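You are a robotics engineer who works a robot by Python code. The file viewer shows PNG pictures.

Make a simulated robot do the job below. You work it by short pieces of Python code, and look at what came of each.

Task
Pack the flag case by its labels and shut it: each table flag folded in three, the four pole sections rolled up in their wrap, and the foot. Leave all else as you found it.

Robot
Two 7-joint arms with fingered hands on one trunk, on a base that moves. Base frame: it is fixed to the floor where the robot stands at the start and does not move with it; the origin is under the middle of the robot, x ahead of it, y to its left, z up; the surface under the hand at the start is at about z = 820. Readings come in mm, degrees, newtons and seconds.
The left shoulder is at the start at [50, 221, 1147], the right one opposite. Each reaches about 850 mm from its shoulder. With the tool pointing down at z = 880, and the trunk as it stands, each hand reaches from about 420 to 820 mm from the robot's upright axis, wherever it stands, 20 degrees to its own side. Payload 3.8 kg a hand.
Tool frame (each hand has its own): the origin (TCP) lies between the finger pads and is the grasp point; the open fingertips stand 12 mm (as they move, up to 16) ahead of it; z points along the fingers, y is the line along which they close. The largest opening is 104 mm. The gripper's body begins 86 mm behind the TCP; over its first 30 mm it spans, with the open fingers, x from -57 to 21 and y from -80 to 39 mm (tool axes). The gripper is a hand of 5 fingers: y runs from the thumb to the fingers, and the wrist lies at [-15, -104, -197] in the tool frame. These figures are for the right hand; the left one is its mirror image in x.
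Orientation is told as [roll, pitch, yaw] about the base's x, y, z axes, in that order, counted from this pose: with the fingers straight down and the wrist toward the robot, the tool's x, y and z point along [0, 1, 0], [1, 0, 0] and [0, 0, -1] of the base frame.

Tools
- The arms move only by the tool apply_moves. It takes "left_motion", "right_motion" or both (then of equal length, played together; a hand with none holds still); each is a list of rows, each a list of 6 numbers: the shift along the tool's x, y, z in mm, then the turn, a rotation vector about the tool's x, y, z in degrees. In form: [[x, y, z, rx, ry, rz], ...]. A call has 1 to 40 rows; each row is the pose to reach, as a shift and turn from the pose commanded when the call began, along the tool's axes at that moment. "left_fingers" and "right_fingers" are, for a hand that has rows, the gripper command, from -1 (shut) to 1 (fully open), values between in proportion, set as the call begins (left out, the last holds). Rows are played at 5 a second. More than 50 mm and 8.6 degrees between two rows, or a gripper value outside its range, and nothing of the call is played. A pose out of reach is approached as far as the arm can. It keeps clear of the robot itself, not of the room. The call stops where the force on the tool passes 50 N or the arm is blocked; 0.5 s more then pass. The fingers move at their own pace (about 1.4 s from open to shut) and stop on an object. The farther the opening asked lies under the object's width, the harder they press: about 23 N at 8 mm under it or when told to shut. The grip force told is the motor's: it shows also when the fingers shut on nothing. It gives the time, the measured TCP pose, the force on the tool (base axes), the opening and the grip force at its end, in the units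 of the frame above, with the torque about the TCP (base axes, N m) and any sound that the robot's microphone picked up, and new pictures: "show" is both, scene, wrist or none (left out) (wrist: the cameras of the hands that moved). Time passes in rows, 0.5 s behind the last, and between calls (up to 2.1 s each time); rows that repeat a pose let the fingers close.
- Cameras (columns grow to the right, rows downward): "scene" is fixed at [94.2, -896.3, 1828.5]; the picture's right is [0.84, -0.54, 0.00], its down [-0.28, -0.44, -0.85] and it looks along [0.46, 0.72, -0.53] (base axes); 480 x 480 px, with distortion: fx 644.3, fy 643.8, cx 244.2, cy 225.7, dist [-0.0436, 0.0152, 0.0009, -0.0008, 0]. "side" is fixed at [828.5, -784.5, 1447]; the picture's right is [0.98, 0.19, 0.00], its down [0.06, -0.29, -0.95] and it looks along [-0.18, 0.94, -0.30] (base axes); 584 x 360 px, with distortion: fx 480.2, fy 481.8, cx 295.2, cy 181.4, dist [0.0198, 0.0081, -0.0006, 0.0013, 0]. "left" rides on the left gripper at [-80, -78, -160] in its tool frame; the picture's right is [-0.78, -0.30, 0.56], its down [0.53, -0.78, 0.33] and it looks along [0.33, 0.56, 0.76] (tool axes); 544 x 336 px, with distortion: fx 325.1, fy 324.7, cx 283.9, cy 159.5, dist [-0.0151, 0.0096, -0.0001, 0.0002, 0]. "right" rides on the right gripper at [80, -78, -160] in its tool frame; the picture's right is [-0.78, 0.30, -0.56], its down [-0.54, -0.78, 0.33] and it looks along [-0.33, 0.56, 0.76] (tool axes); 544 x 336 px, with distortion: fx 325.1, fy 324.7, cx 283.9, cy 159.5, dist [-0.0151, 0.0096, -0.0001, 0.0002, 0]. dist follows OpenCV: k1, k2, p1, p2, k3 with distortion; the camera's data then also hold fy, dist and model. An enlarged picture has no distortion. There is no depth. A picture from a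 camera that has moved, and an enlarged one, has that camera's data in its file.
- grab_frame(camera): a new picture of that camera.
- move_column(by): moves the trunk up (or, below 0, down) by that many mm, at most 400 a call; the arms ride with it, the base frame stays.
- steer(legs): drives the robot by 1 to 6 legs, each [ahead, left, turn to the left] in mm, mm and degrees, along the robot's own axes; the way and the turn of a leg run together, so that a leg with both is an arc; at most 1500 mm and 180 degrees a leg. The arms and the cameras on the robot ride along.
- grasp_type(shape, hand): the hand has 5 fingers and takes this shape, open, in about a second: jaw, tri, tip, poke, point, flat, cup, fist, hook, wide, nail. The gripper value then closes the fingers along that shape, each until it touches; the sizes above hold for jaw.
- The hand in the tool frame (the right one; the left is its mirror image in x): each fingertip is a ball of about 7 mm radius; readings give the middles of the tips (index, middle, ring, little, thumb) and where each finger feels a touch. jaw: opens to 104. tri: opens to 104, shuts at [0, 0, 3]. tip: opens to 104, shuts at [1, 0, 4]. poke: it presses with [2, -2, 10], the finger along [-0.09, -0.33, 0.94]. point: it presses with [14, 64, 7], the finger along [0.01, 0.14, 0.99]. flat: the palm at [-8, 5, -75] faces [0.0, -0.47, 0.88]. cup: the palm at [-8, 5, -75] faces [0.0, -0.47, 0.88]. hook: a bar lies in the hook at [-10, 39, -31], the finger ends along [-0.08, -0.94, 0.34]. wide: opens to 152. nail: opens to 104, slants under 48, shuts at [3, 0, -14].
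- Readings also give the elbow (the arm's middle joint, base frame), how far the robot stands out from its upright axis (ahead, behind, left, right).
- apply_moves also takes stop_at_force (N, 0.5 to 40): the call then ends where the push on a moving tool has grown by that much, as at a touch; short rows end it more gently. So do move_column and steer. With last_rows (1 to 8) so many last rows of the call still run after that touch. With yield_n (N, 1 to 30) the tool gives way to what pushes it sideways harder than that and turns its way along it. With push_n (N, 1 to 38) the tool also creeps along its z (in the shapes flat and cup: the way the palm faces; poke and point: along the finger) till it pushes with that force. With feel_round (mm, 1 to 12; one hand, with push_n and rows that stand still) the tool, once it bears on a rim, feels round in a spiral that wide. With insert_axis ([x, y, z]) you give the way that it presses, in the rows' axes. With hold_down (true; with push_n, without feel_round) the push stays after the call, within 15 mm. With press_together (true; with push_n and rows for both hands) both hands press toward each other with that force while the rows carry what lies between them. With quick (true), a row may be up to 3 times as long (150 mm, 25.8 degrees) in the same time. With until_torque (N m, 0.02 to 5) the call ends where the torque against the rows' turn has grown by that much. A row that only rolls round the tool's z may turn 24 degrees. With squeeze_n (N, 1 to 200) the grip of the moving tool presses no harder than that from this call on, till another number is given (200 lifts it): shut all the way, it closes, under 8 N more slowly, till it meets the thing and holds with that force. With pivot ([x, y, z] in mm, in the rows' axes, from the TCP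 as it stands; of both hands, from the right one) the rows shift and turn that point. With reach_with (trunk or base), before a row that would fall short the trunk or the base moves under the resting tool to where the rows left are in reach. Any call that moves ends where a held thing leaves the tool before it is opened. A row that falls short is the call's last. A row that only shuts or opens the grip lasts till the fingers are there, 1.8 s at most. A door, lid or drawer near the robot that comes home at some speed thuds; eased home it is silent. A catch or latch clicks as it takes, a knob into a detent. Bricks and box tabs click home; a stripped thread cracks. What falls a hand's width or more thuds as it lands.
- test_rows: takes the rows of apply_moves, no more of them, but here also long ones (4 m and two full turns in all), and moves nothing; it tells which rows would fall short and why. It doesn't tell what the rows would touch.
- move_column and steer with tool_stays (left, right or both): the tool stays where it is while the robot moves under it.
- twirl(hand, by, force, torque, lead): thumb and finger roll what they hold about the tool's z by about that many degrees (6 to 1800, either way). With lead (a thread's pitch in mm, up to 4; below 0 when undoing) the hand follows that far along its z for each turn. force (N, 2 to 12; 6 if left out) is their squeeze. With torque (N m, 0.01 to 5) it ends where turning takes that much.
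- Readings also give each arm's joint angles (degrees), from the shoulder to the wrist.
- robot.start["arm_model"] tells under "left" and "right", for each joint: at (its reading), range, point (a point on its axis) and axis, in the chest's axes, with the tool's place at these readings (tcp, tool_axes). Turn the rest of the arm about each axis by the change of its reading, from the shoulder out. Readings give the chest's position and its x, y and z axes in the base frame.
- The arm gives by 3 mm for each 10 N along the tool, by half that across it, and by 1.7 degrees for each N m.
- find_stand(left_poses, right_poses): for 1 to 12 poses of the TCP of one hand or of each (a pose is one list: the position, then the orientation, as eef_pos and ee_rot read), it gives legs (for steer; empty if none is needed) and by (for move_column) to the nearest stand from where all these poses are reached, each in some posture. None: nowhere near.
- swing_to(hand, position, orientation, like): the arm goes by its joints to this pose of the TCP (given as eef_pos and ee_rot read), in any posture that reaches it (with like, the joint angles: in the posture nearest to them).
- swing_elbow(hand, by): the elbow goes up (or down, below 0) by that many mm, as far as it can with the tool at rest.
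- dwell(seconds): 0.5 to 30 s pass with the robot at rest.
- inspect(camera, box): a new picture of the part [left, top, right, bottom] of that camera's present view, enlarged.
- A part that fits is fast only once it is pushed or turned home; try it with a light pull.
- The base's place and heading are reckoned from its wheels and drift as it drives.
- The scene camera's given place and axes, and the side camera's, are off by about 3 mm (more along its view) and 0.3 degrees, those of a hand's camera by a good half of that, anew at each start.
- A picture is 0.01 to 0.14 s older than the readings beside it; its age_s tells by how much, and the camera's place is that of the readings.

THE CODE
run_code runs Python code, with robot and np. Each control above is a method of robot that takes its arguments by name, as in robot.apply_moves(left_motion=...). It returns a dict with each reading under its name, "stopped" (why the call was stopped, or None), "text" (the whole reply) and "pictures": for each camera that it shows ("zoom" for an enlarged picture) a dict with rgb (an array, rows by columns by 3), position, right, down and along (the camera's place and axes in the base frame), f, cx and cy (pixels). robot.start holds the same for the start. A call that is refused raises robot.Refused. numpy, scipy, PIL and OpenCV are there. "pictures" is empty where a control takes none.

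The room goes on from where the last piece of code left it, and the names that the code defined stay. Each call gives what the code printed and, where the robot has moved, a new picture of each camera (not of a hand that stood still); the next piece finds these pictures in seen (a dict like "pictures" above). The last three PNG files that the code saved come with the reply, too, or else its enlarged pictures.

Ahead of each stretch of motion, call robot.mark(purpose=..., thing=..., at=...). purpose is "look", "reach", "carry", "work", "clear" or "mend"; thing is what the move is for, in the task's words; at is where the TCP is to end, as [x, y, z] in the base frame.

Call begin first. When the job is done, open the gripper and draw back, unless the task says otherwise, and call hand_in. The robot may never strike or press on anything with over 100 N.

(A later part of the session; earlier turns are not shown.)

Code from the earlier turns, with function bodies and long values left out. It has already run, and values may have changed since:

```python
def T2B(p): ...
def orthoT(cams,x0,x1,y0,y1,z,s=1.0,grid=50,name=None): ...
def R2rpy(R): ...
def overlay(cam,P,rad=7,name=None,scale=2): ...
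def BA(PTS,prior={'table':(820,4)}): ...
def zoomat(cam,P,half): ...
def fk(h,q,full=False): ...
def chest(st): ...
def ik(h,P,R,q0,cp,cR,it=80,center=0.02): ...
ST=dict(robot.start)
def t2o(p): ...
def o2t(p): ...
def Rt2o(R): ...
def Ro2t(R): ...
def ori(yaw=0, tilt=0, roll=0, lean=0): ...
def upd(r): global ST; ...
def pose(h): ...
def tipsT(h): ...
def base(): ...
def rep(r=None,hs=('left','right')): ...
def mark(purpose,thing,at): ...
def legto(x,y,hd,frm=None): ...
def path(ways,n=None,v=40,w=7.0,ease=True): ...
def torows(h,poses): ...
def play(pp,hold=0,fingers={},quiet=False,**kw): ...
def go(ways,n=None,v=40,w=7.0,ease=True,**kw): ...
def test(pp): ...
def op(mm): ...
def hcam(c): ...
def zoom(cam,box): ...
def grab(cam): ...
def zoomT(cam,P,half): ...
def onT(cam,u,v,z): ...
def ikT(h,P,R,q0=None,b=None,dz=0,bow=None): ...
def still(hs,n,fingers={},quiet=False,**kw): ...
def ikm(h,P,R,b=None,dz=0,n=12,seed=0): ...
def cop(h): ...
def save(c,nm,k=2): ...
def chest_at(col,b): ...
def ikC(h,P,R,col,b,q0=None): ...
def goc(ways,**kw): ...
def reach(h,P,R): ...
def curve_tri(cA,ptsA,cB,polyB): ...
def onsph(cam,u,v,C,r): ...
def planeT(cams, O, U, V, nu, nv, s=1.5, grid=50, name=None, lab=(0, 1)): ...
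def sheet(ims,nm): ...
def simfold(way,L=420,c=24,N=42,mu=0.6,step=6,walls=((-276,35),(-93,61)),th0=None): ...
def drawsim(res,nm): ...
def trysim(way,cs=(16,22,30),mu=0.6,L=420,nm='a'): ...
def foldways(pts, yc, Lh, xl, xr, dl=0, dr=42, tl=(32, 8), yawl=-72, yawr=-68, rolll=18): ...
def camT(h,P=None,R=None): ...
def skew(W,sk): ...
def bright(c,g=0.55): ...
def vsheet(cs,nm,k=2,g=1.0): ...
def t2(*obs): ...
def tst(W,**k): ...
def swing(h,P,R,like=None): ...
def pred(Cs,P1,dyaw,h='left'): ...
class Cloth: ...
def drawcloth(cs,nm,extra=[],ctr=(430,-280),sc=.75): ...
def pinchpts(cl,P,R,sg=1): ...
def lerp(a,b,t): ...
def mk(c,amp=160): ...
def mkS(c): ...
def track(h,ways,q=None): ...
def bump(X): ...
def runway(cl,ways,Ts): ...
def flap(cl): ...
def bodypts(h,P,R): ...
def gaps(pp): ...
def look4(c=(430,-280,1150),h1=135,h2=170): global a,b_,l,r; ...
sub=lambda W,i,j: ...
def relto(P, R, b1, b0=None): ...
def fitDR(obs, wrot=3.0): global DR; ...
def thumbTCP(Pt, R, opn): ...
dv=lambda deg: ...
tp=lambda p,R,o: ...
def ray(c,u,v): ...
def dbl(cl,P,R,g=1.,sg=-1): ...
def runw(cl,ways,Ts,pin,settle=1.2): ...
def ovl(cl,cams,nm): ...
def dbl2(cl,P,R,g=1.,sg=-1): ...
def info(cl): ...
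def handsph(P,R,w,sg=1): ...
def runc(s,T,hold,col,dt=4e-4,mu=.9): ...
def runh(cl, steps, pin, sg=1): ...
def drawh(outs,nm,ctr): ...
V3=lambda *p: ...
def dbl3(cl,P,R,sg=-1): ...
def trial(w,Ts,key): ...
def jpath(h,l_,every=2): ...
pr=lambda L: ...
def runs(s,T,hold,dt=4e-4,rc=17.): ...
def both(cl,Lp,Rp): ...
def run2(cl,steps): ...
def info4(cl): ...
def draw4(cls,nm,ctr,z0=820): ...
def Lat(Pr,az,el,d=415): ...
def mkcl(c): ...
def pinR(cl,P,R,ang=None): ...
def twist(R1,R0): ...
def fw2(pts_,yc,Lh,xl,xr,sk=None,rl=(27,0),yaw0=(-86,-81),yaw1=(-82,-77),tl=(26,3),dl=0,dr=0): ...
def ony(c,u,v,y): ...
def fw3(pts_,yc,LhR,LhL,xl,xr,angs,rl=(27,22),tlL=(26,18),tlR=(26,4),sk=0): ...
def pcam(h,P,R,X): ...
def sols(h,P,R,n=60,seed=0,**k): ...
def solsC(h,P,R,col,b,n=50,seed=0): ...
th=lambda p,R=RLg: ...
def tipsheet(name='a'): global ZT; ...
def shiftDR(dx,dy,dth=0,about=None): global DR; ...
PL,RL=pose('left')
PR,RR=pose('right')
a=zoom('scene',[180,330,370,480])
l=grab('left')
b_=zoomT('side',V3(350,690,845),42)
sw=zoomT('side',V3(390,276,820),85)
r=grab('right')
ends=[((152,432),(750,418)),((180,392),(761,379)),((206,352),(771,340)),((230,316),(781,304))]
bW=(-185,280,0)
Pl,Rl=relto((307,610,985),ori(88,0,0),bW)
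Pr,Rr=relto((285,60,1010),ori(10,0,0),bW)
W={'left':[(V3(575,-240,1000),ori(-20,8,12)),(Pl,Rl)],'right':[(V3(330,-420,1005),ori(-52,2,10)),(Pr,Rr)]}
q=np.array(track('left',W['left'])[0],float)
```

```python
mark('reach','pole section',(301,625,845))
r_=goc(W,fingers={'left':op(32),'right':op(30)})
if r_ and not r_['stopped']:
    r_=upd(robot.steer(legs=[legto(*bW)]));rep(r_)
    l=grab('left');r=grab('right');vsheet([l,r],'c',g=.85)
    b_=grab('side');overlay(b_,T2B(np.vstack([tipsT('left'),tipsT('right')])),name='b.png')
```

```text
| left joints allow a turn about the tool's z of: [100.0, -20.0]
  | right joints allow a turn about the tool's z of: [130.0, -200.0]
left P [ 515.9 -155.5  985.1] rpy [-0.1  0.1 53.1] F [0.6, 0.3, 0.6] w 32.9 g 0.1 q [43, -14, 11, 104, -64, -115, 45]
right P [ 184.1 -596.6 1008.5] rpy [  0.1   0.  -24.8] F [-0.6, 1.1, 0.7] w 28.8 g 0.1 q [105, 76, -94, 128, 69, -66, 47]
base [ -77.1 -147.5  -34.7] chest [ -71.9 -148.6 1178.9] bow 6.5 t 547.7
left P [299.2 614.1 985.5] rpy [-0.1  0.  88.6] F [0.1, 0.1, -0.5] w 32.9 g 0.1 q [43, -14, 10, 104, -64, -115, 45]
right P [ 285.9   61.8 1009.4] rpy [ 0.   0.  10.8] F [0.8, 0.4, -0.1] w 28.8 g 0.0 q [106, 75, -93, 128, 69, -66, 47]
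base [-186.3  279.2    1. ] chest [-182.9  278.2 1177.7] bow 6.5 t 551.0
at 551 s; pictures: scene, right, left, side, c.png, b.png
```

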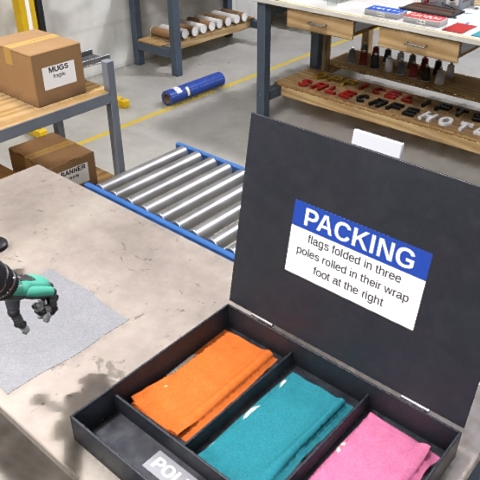

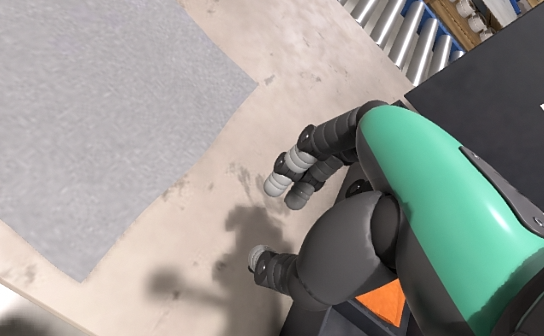

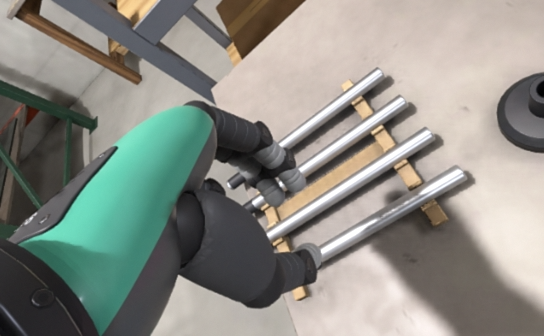

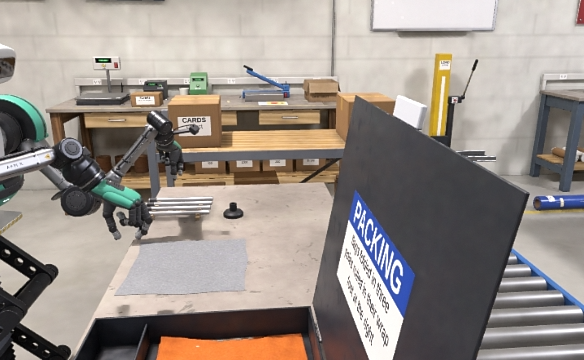

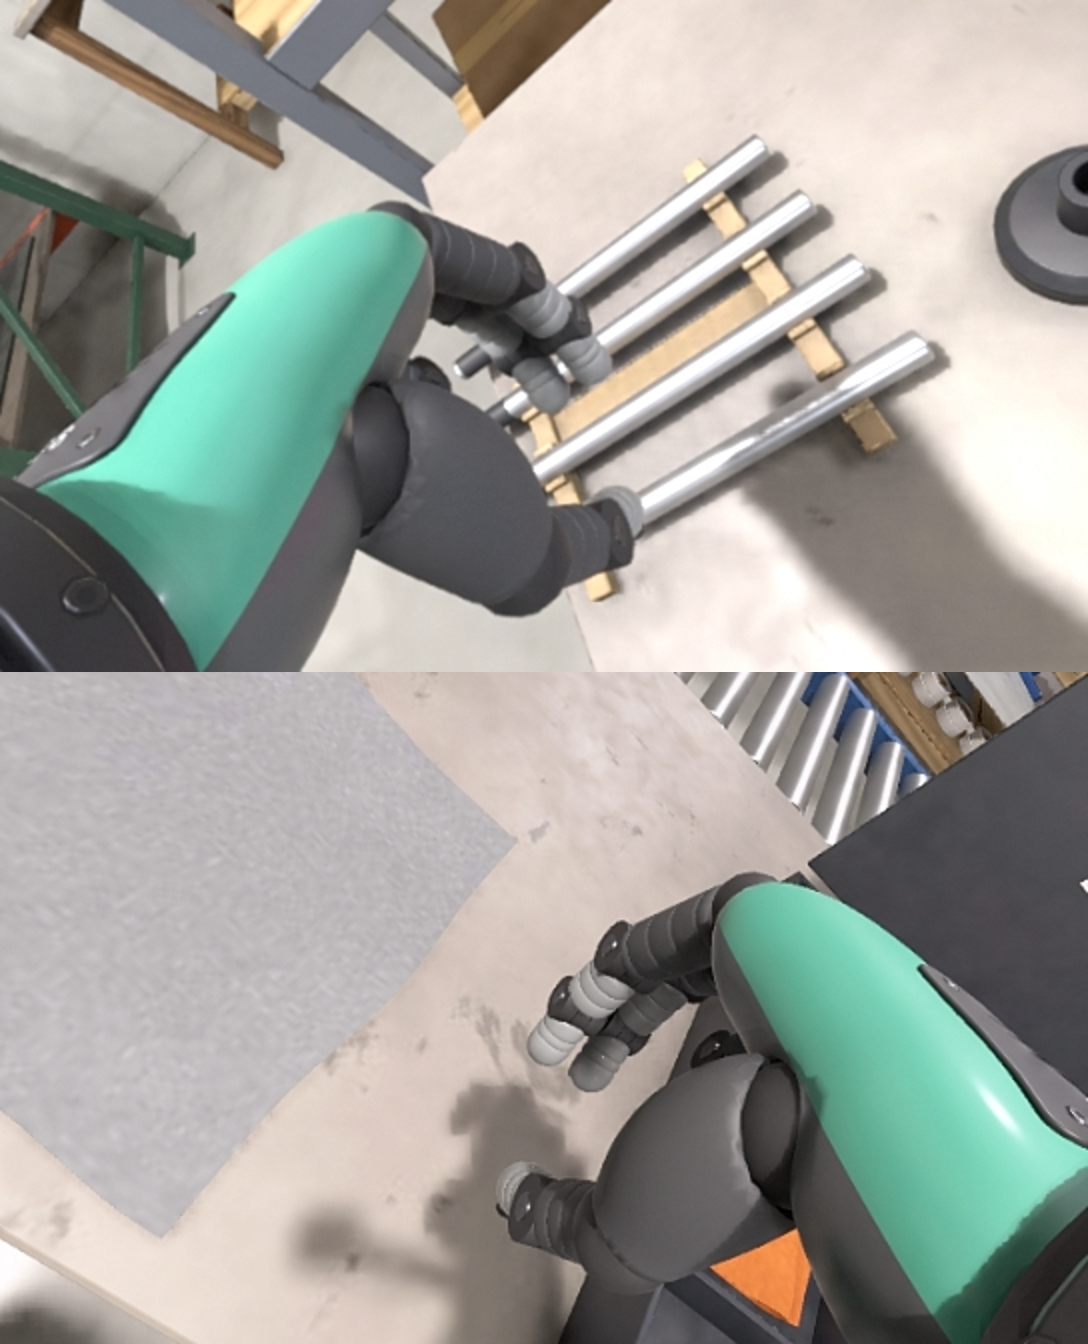

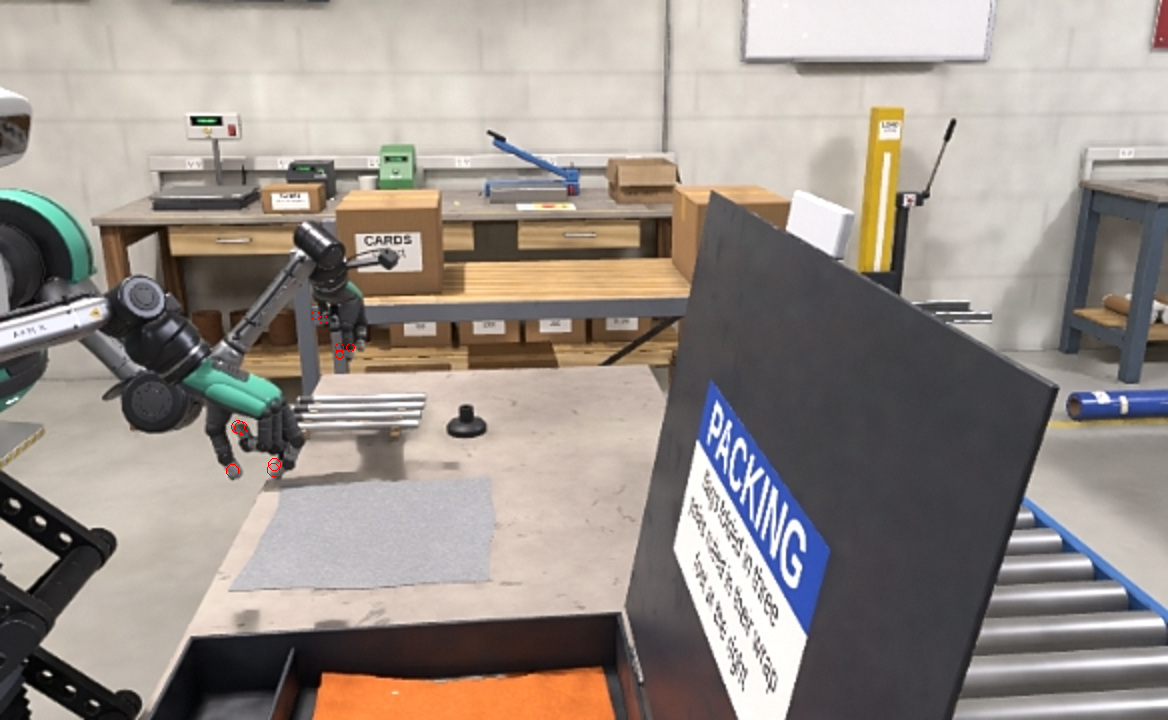

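```python
sz=zoom('scene',[0,260,135,395]);save(sz,'a')
sw=zoomT('side',V3(390,276,820),80);save(sw,'b')
lz=zoom('left',[215,55,485,310]);save(lz,'c')
```

```text
at 551 s; pictures: a.png, b.png, c.png
```

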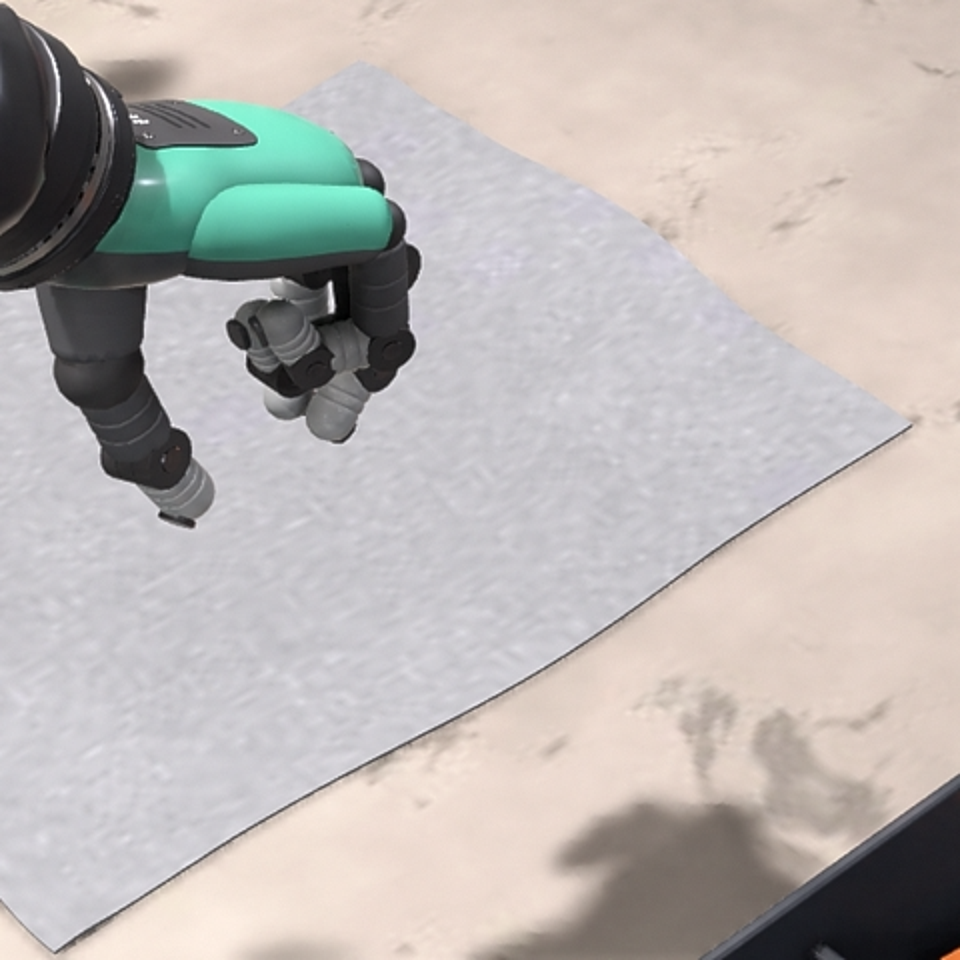

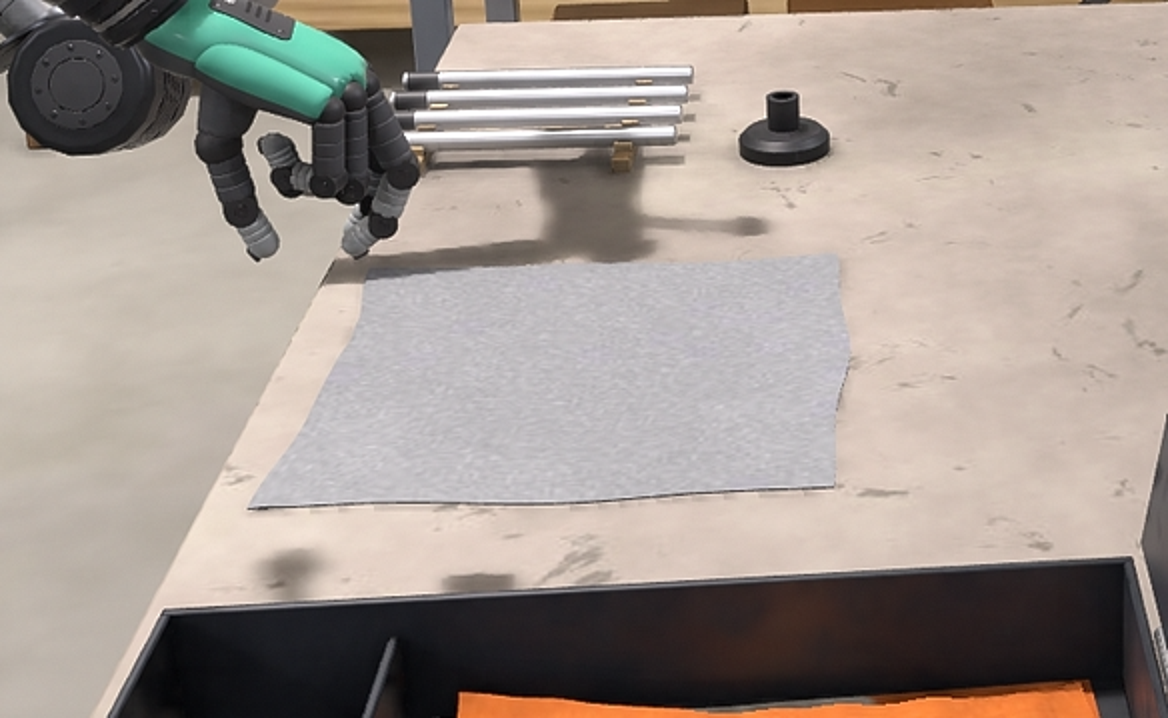

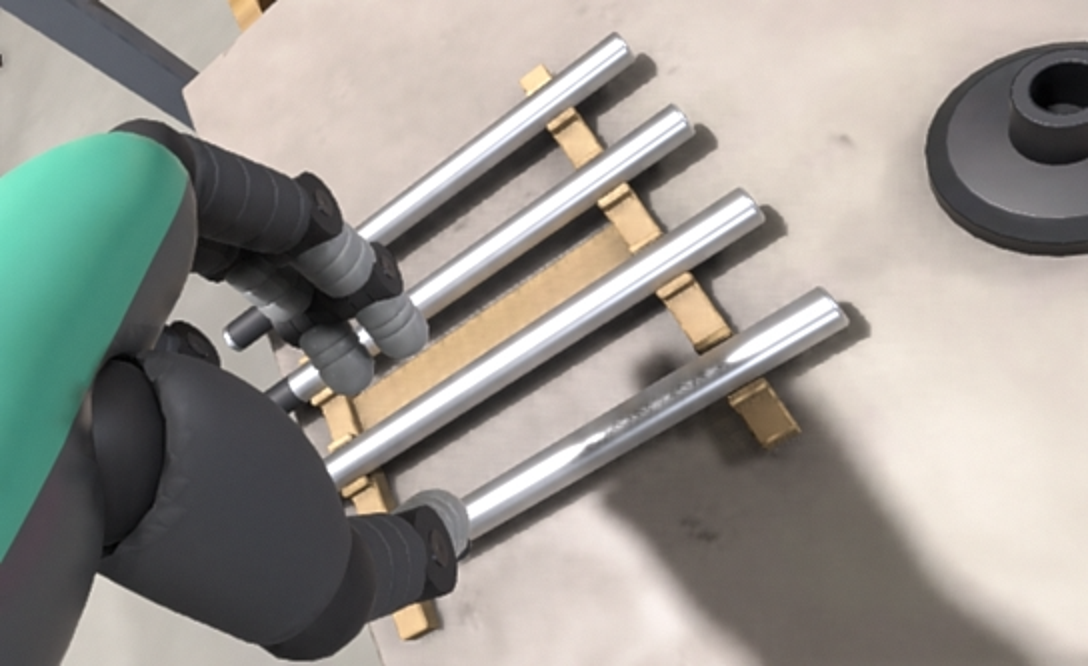

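```python
wc=[onT(sz,u/2,v/2,821) for u,v in [(55,950),(912,425),(360,61)]];print('scene',np.round(wc))
print('side',[onT(sw,u/2,v/2,821).round().tolist() for u,v in [(248,508),(834,486),(837,255),(368,268),(300,432),(352,335),(850,362),(836,430),(540,502),(600,263)]])
fitDR([(r,163,566,wc[0]),(r,517,166,wc[1]),(lz,786,438,(381,605,819.5)),(lz,419,636,(221,609,819.5))],wrot=.5)
lz=zoom('left',[215,55,485,310]);b_=zoomT('side',V3(350,690,845),42)
for (u,v),e in zip([(834,305),(752,204),(683,118),(624,47)],ends): print(t2((lz,u,v),(b_,*e[1])),onT(lz,u/2,v/2,842).round(1))
print([onT(lz,u/2,v/2,842).round(1).tolist() for u,v in [(470,520),(335,473),(415,302),(365,237),(230,340)]])
print('dia',np.linalg.norm(onT(lz,818/2,289/2,842)-onT(lz,846/2,328/2,842)))
```

```text
scene [[225. 116. 821.]
 [547. 109. 821.]
 [547. 431. 821.]]
side [[225.0, 115.0, 821.0], [547.0, 109.0, 821.0], [547.0, 427.0, 821.0], [223.0, 435.0, 821.0], [233.0, 201.0, 821.0], [235.0, 329.0, 821.0], [556.0, 261.0, 821.0], [548.0, 174.0, 821.0], [385.0, 107.0, 821.0], [383.0, 429.0, 821.0]]
DR [14.2  0.6] 3.76 res [-3.1 -0.7  3.3 -0.5  1.9  0.4 -2.1  0.8  1. ] base [-176.9  292.6   -1.1]
(array([421. , 629.8, 839. ]), [0.4, 0.4]) [421.2 628.9 842. ]
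(array([422.1, 677.6, 838.5]), [0.6, 0.6]) [422.4 676.1 842. ]
(array([423.2, 725.4, 839. ]), [0.9, 0.9]) [423.8 723.7 842. ]
(array([424. , 772.6, 839. ]), [0.8, 0.8]) [424.6 770.5 842. ]
[[270.1, 631.9, 842.0], [220.6, 681.2, 842.0], [288.9, 728.7, 842.0], [280.4, 776.2, 842.0], [188.6, 777.6, 842.0]]
dia 16.01117144691004
at 551 s; pictures: 985_zoom.png, 986_zoom.png
```

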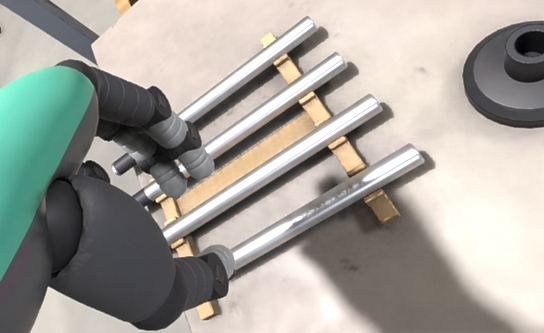

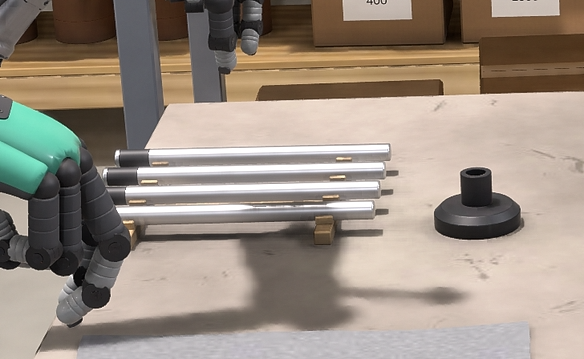

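```python
poleY=[632.3,680,727.7,775];poleX=[301.5,302.5,303.5,304.5];Rp=ori(88.7,0,0)
G=V3(poleX[0],poleY[0],844)
mark('reach','pole section',G)
r_=goc({'left':[(G+[0,0,40],Rp),(G,Rp)]},v=30,hold=1)
print(o2t(ST['left_elbow']))
lz=zoom('left',[200,110,470,310]);save(lz,'c')
b_=zoomT('side',V3(302,640,850),30);overlay(b_,T2B(tipsT('left')),name='b.png')
```

```text
| left joints allow a turn about the tool's z of: [280.0, -130.0]
left P [301.8 633.7 844.3] rpy [-0.2  0.  88.7] F [0.6, -0.1, -0.4] w 32.9 g 0.1 q [24, -1, 5, 103, -42, -110, 67]
base [-176.9  292.5   -1.1] chest [-174.9  291.9 1178.2] bow 6.5 t 552.8
[-16.  508.  903.7]
at 553 s; pictures: scene, left, side, c.png, b.png
```

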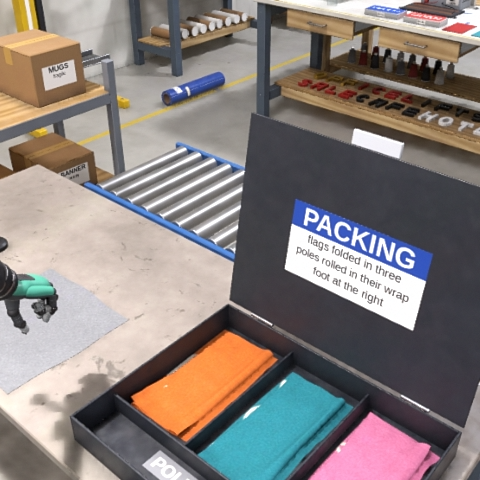

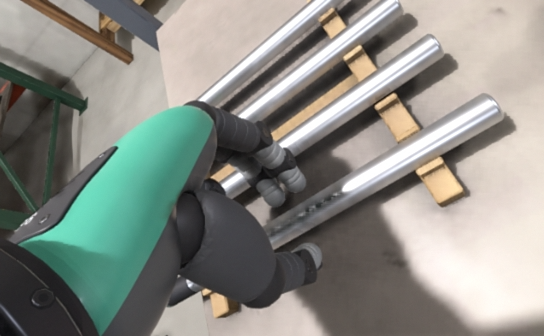

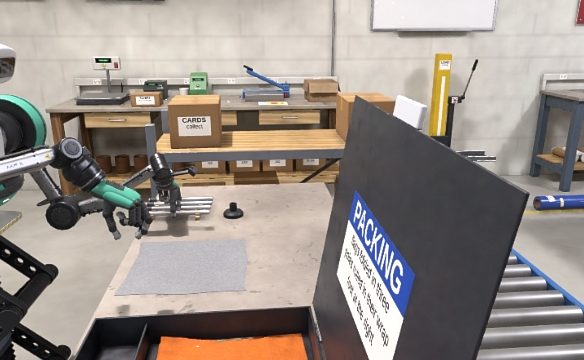

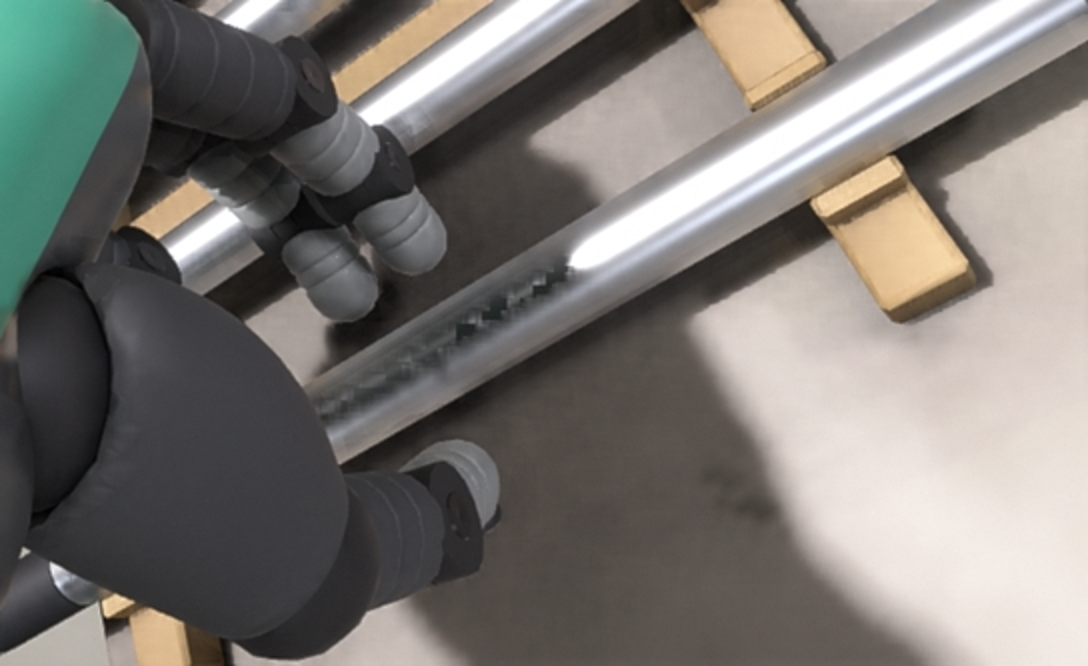

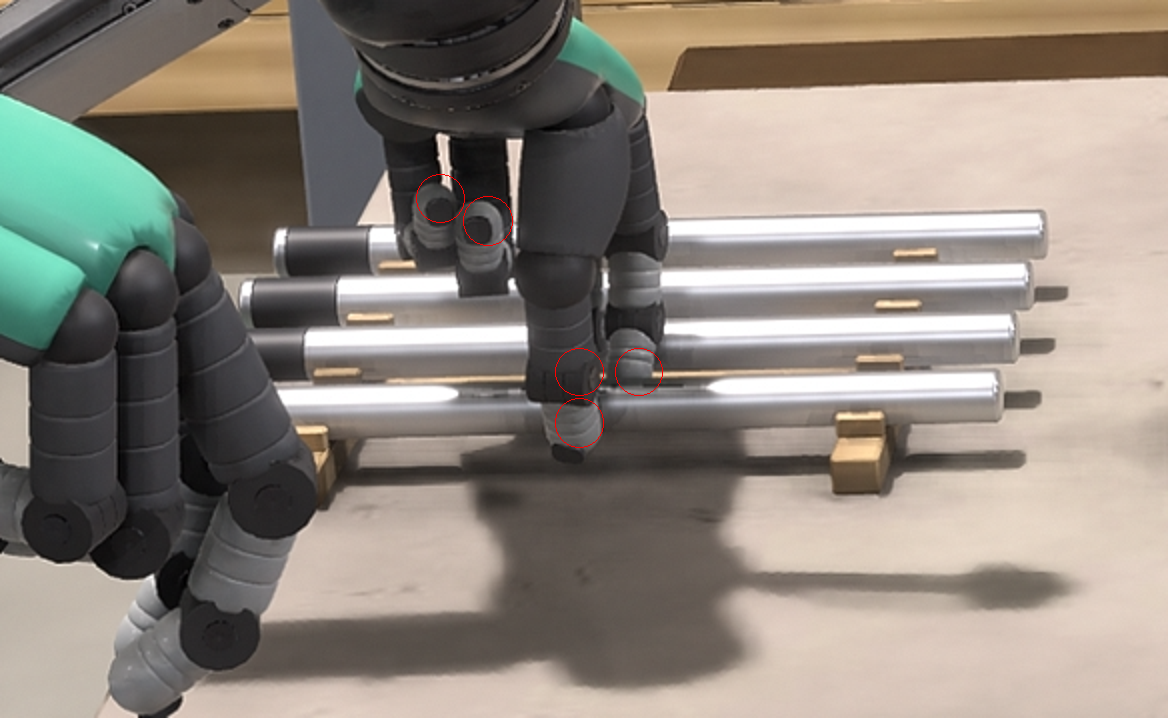

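```python
Rq=ori(-1.3,0,0)
def carry_pole(G,X):
    r_=still(['left'],4,fingers={'left':-1},squeeze_n=12)
    mark('carry','pole section',X)
    return goc({'left':[(G+[0,0,28],Rp),(V3(G[0]+8,G[1]-55,905),ori(76,0,0)),(V3((G[0]+X[0])/2+8,(G[1]+X[1])/2,915),ori(38,0,0)),(X+[-2,25,48],ori(2,0,0)),(X+[0,0,8],Rq)]},v=40,w=7.5)
X=V3(393,272,833)
r_=carry_pole(G,X)
print(o2t(ST['left_elbow']))
l=grab('left');save(l,'c')
b_=zoomT('side',V3(390,272,830),60);overlay(b_,T2B(tipsT('left')),name='b.png')
```

```text
| left_mean force: [0.11, 0.41, 0.19]
  | left_touch: [[-9.9, 6.7, 3.2], [9.5, 7.2, 3.5], -, -, [0.3, -9.0, 3.8]]
  | right_mean force: [-0.08, -0.01, 0.16]
  | left joints allow a turn about the tool's z of: [280.0, -130.0]
left P [301.8 634.1 844.4] rpy [-0.1  0.  88.7] F [-0.2, 1.0, -0.7] w 13.8 g 11.9 q [24, -1, 5, 103, -42, -110, 67]
base [-176.9  292.5   -1.1] chest [-174.8  292.1 1178.2] bow 6.5 t 554.9
  | left_touch: [[-9.5, 7.1, 3.4], [8.8, 6.8, 3.8], -, -, [-0.1, -8.9, 2.5]]
  | left joints allow a turn about the tool's z of: [110.0, -80.0]
left P [392.7 269.9 840.1] rpy [-0.   0.1 -1.4] F [0.2, -1.1, -0.2] w 13.8 g 12.1 q [46, 8, -48, 86, 7, -82, 47]
base [-176.9  292.5   -1.1] chest [-174.7  292.1 1177.9] bow 6.5 t 558.6
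[ 73.3 525.1 963.2]
at 559 s; pictures: scene, left, side, c.png, b.png
```

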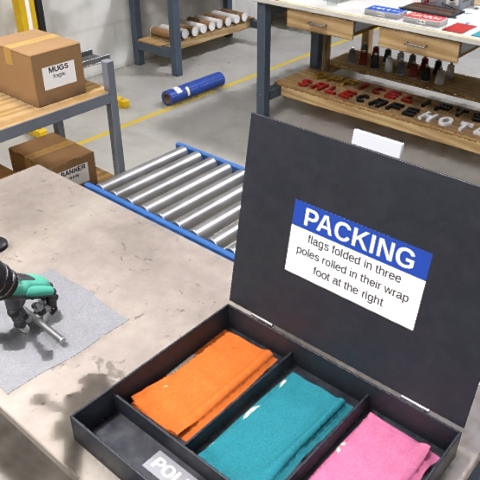

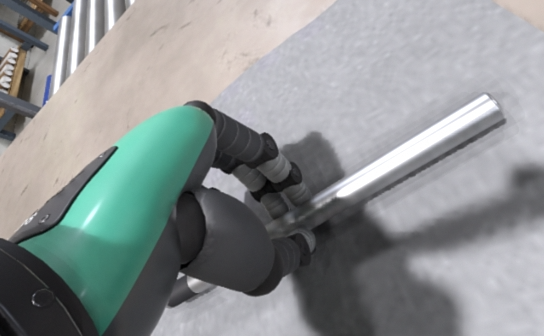

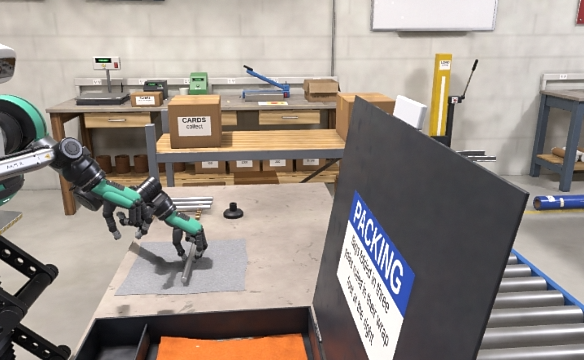

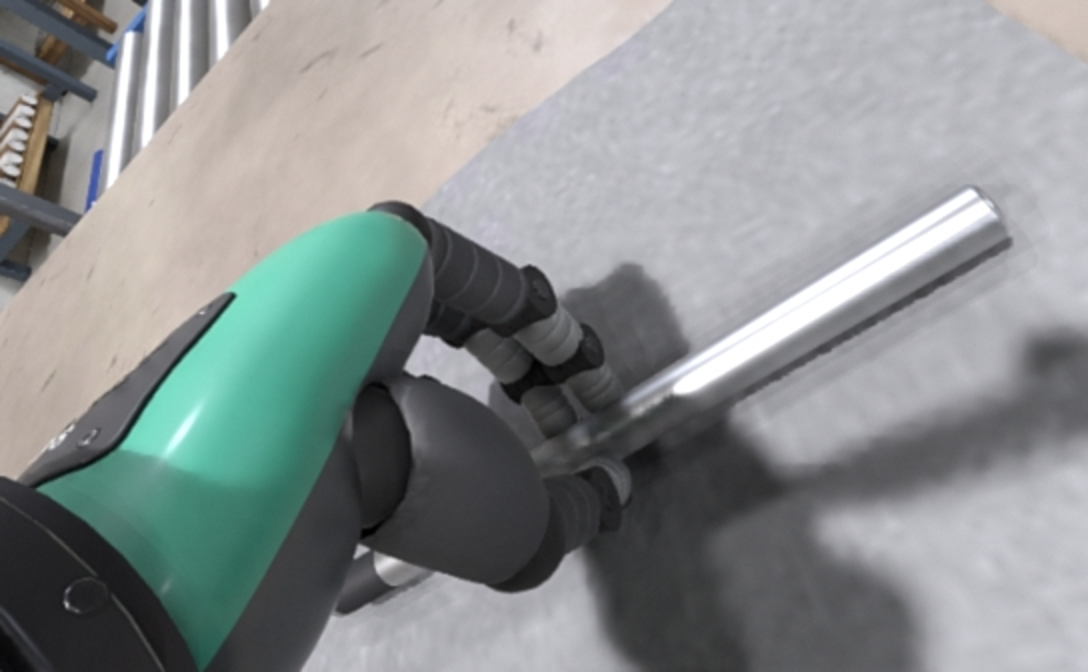

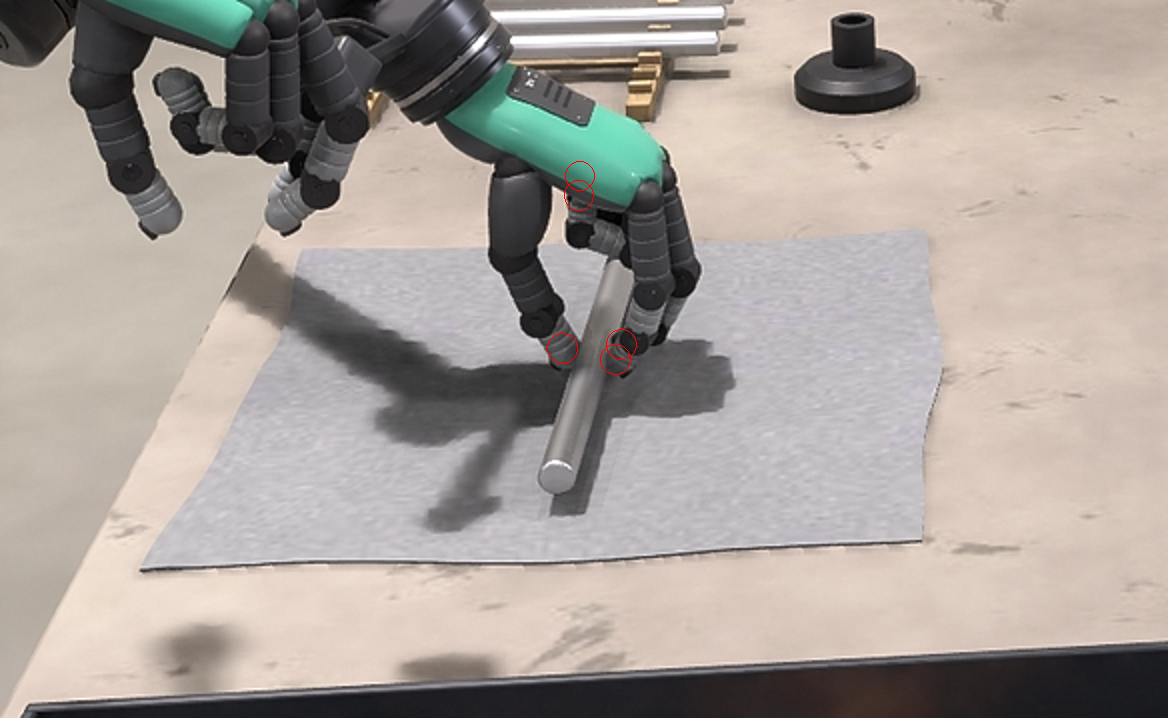

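```python
print(onT(b_,556/2,476/2,835.6).round(1))
r_=go({'left':[(V3(393,272,832),Rq)]},n=4,ease=False,stop_at_force=2.5)
P,_=pose('left');print(P)
mark('clear','pole section',P+[0,0,45])
r_=still(['left'],2,fingers={'left':op(21)},quiet=True)
G=V3(poleX[1],poleY[1],844)
mark('reach','pole section',G)
def back_to(G,P):
    return goc({'left':[(P+[0,0,30],Rq),(V3(P[0]-10,P[1]+70,900),ori(14,0,0)),(V3(320,(G[1]+P[1])/2+40,915),ori(55,0,0)),(G+[0,-12,50],ori(86,0,0)),(G+[0,0,22],Rp)]},v=40,w=7.5)
r_=back_to(G,P)
l=grab('left');save(l,'c')
b_=zoomT('side',V3(390,272,830),60);save(b_,'b')
```

```text
[391.  151.9 835.6]
  | left_touch: [[-9.1, 7.2, 2.8], [8.8, 7.5, 3.9], -, -, [0.0, -10.0, 2.0]]
  | left joints allow a turn about the tool's z of: [110.0, -80.0]
left P [392.  272.8 832.3] rpy [-0.1  0.  -1.4] F [-0.4, 0.3, 0.2] w 14.0 g 12.0 q [45, 8, -48, 86, 7, -81, 47]
base [-176.9  292.5   -1.1] chest [-174.7  291.9 1177.9] bow 6.5 t 560.5
[392.  272.8 832.3]
  | left joints allow a turn about the tool's z of: [270.0, -60.0]
left P [303.8 680.1 863.7] rpy [-0.1  0.  88.8] F [1.0, -0.4, -0.2] w 22.0 g 0.0 q [50, 59, -50, 102, 36, -112, 118]
base [-176.9  292.5   -1.1] chest [-174.8  292.1 1177.9] bow 6.5 t 565.6
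at 566 s; pictures: scene, left, side, c.png, b.png
```

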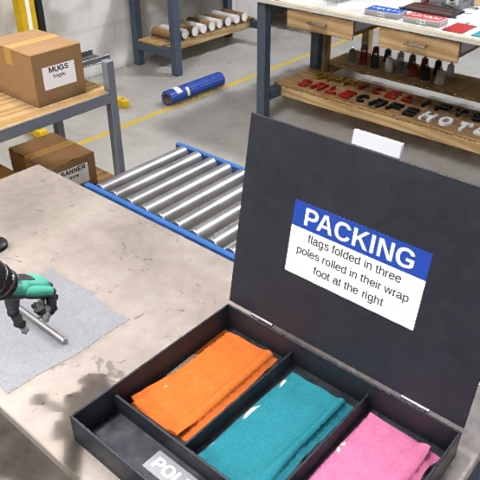

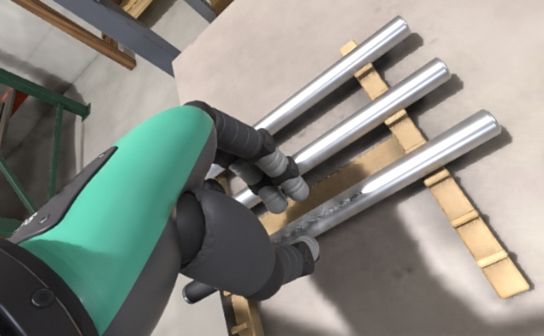

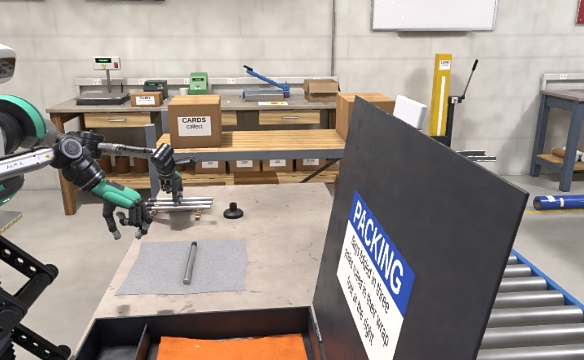

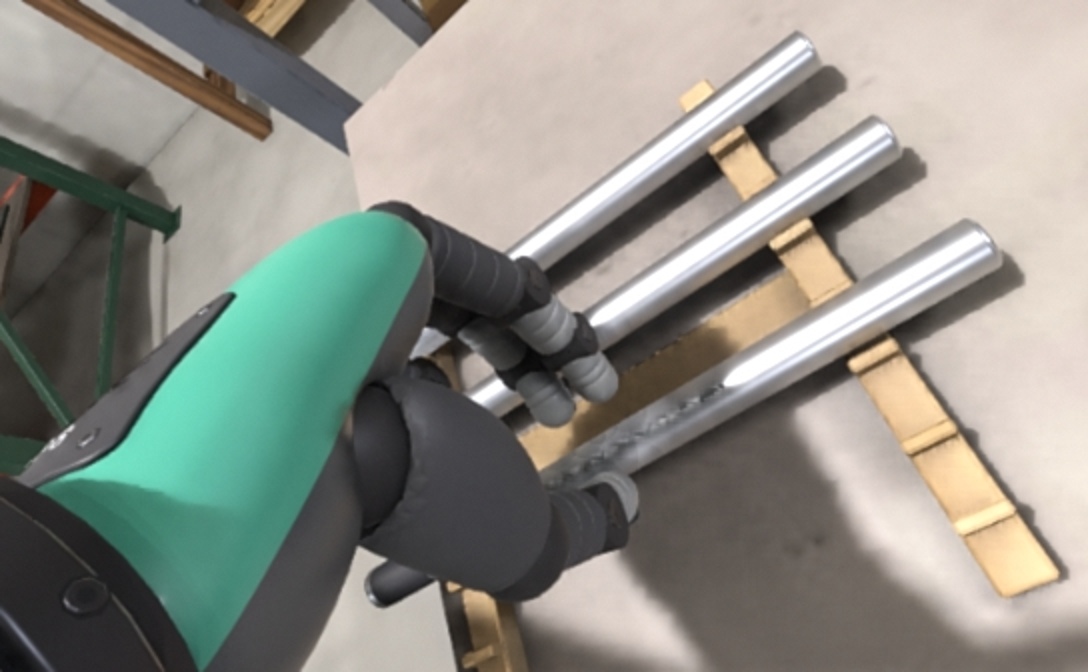

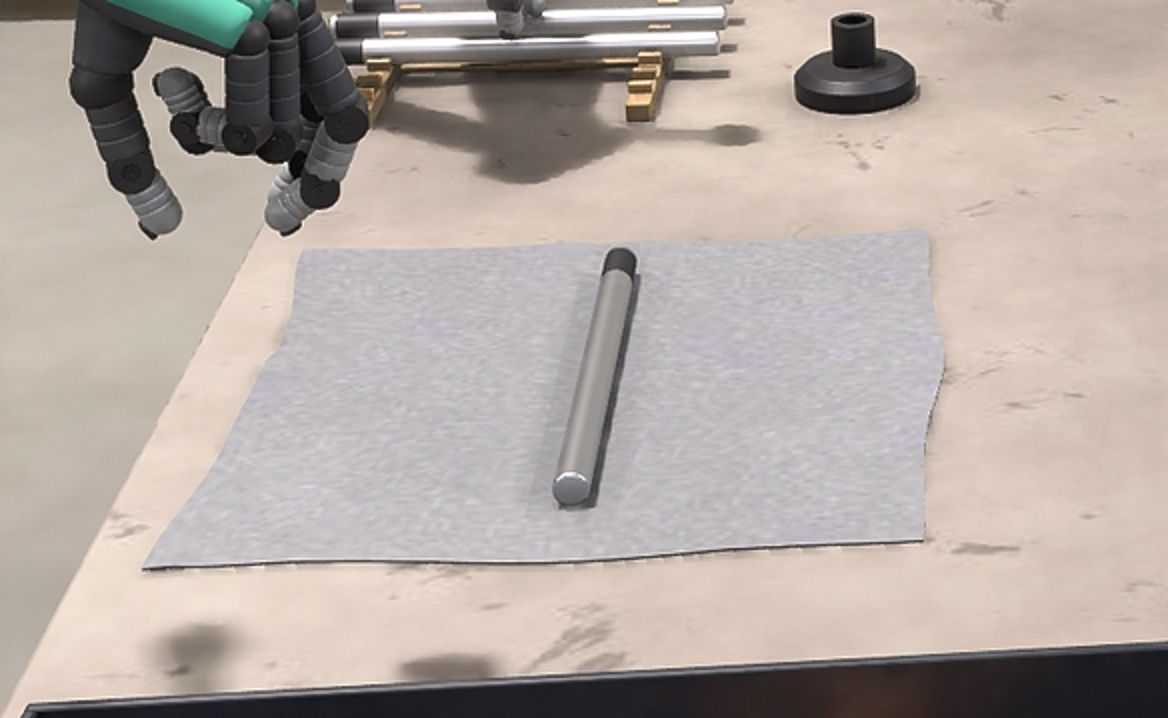

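```python
print(onT(b_,571/2,488/2,828.5).round(1),onT(b_,621/2,262/2,828.5).round(1))
def pole_cycle(G,X,Gn):
    r_=goc({'left':[(G,Rp)]},n=4,fingers={'left':op(29)},quiet=True)
    r_=still(['left'],4,fingers={'left':-1},squeeze_n=12,quiet=True)
    print('grip',ST['left_gripper_width'],ST['left_gripper_force'])
    if not 11<ST['left_gripper_width']<17: return False
    mark('carry','pole section',X)
    r_=goc({'left':[(G+[0,0,30],Rp),(V3(G[0]+8,G[1]-55,908),ori(78,0,0)),(V3((G[0]+X[0])/2+8,(G[1]+X[1])/2,918),ori(38,0,0)),(X+[-1,20,52],ori(0,0,0)),(X+[0,0,8],Rq)]},v=40,w=7.5,quiet=True)
    if r_ is None or r_['stopped']: return False
    r_=go({'left':[(X,Rq)]},n=3,ease=False,stop_at_force=2.5)
    P,_=pose('left');mark('clear','pole section',P+[0,0,30])
    r_=still(['left'],2,fingers={'left':op(20)},quiet=True)
    if Gn is not None:
        mark('reach','pole section',Gn);r_=back_to(Gn,P)
    return True
G3=V3(poleX[2],poleY[2],844)
print(pole_cycle(G,V3(360,272,831),G3))
l=grab('left');save(l,'c')
b_=zoomT('side',V3(390,272,830),60);save(b_,'b')
```

```text
[396.7 153.8 828.5] [393.2 387.3 828.5]
grip 13.2 12.3
STOPPED stopped in row 3 (left hand): the force on the tool changed by as much as was asked; the commanded pose now lies on the row's line, as far along as the tool got
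  | left_touch: [[-8.9, 6.5, 3.9], [8.7, 7.5, 4.1], -, -, [-0.3, -8.1, 4.0]]
  | left joints allow a turn about the tool's z of: [130.0, -100.0]
  | stopped in row 3 (left hand): the force on the tool changed by as much as was asked; the commanded pose now lies on the row's line, as far along as the tool got
left P [358.6 271.9 834.6] rpy [ 0.1  0.1 -1.4] F [0.0, 0.4, 0.8] w 12.7 g 12.4 q [66, 22, -77, 94, 27, -79, 71]
base [-176.9  292.5   -1.1] chest [-174.7  291.9 1177.9] bow 6.5 t 573.6
  | left joints allow a turn about the tool's z of: [260.0, -70.0]
left P [302.9 726.8 866.1] rpy [-0.4  0.1 88.6] F [0.1, 0.8, 0.5] w 20.8 g 0.1 q [52, 66, -54, 100, 39, -105, 116]
base [-176.9  292.5   -1.1] chest [-173.7  292.8 1179.3] bow 6.4 t 579.2
True
at 579 s; pictures: scene, left, side, c.png, b.png
```

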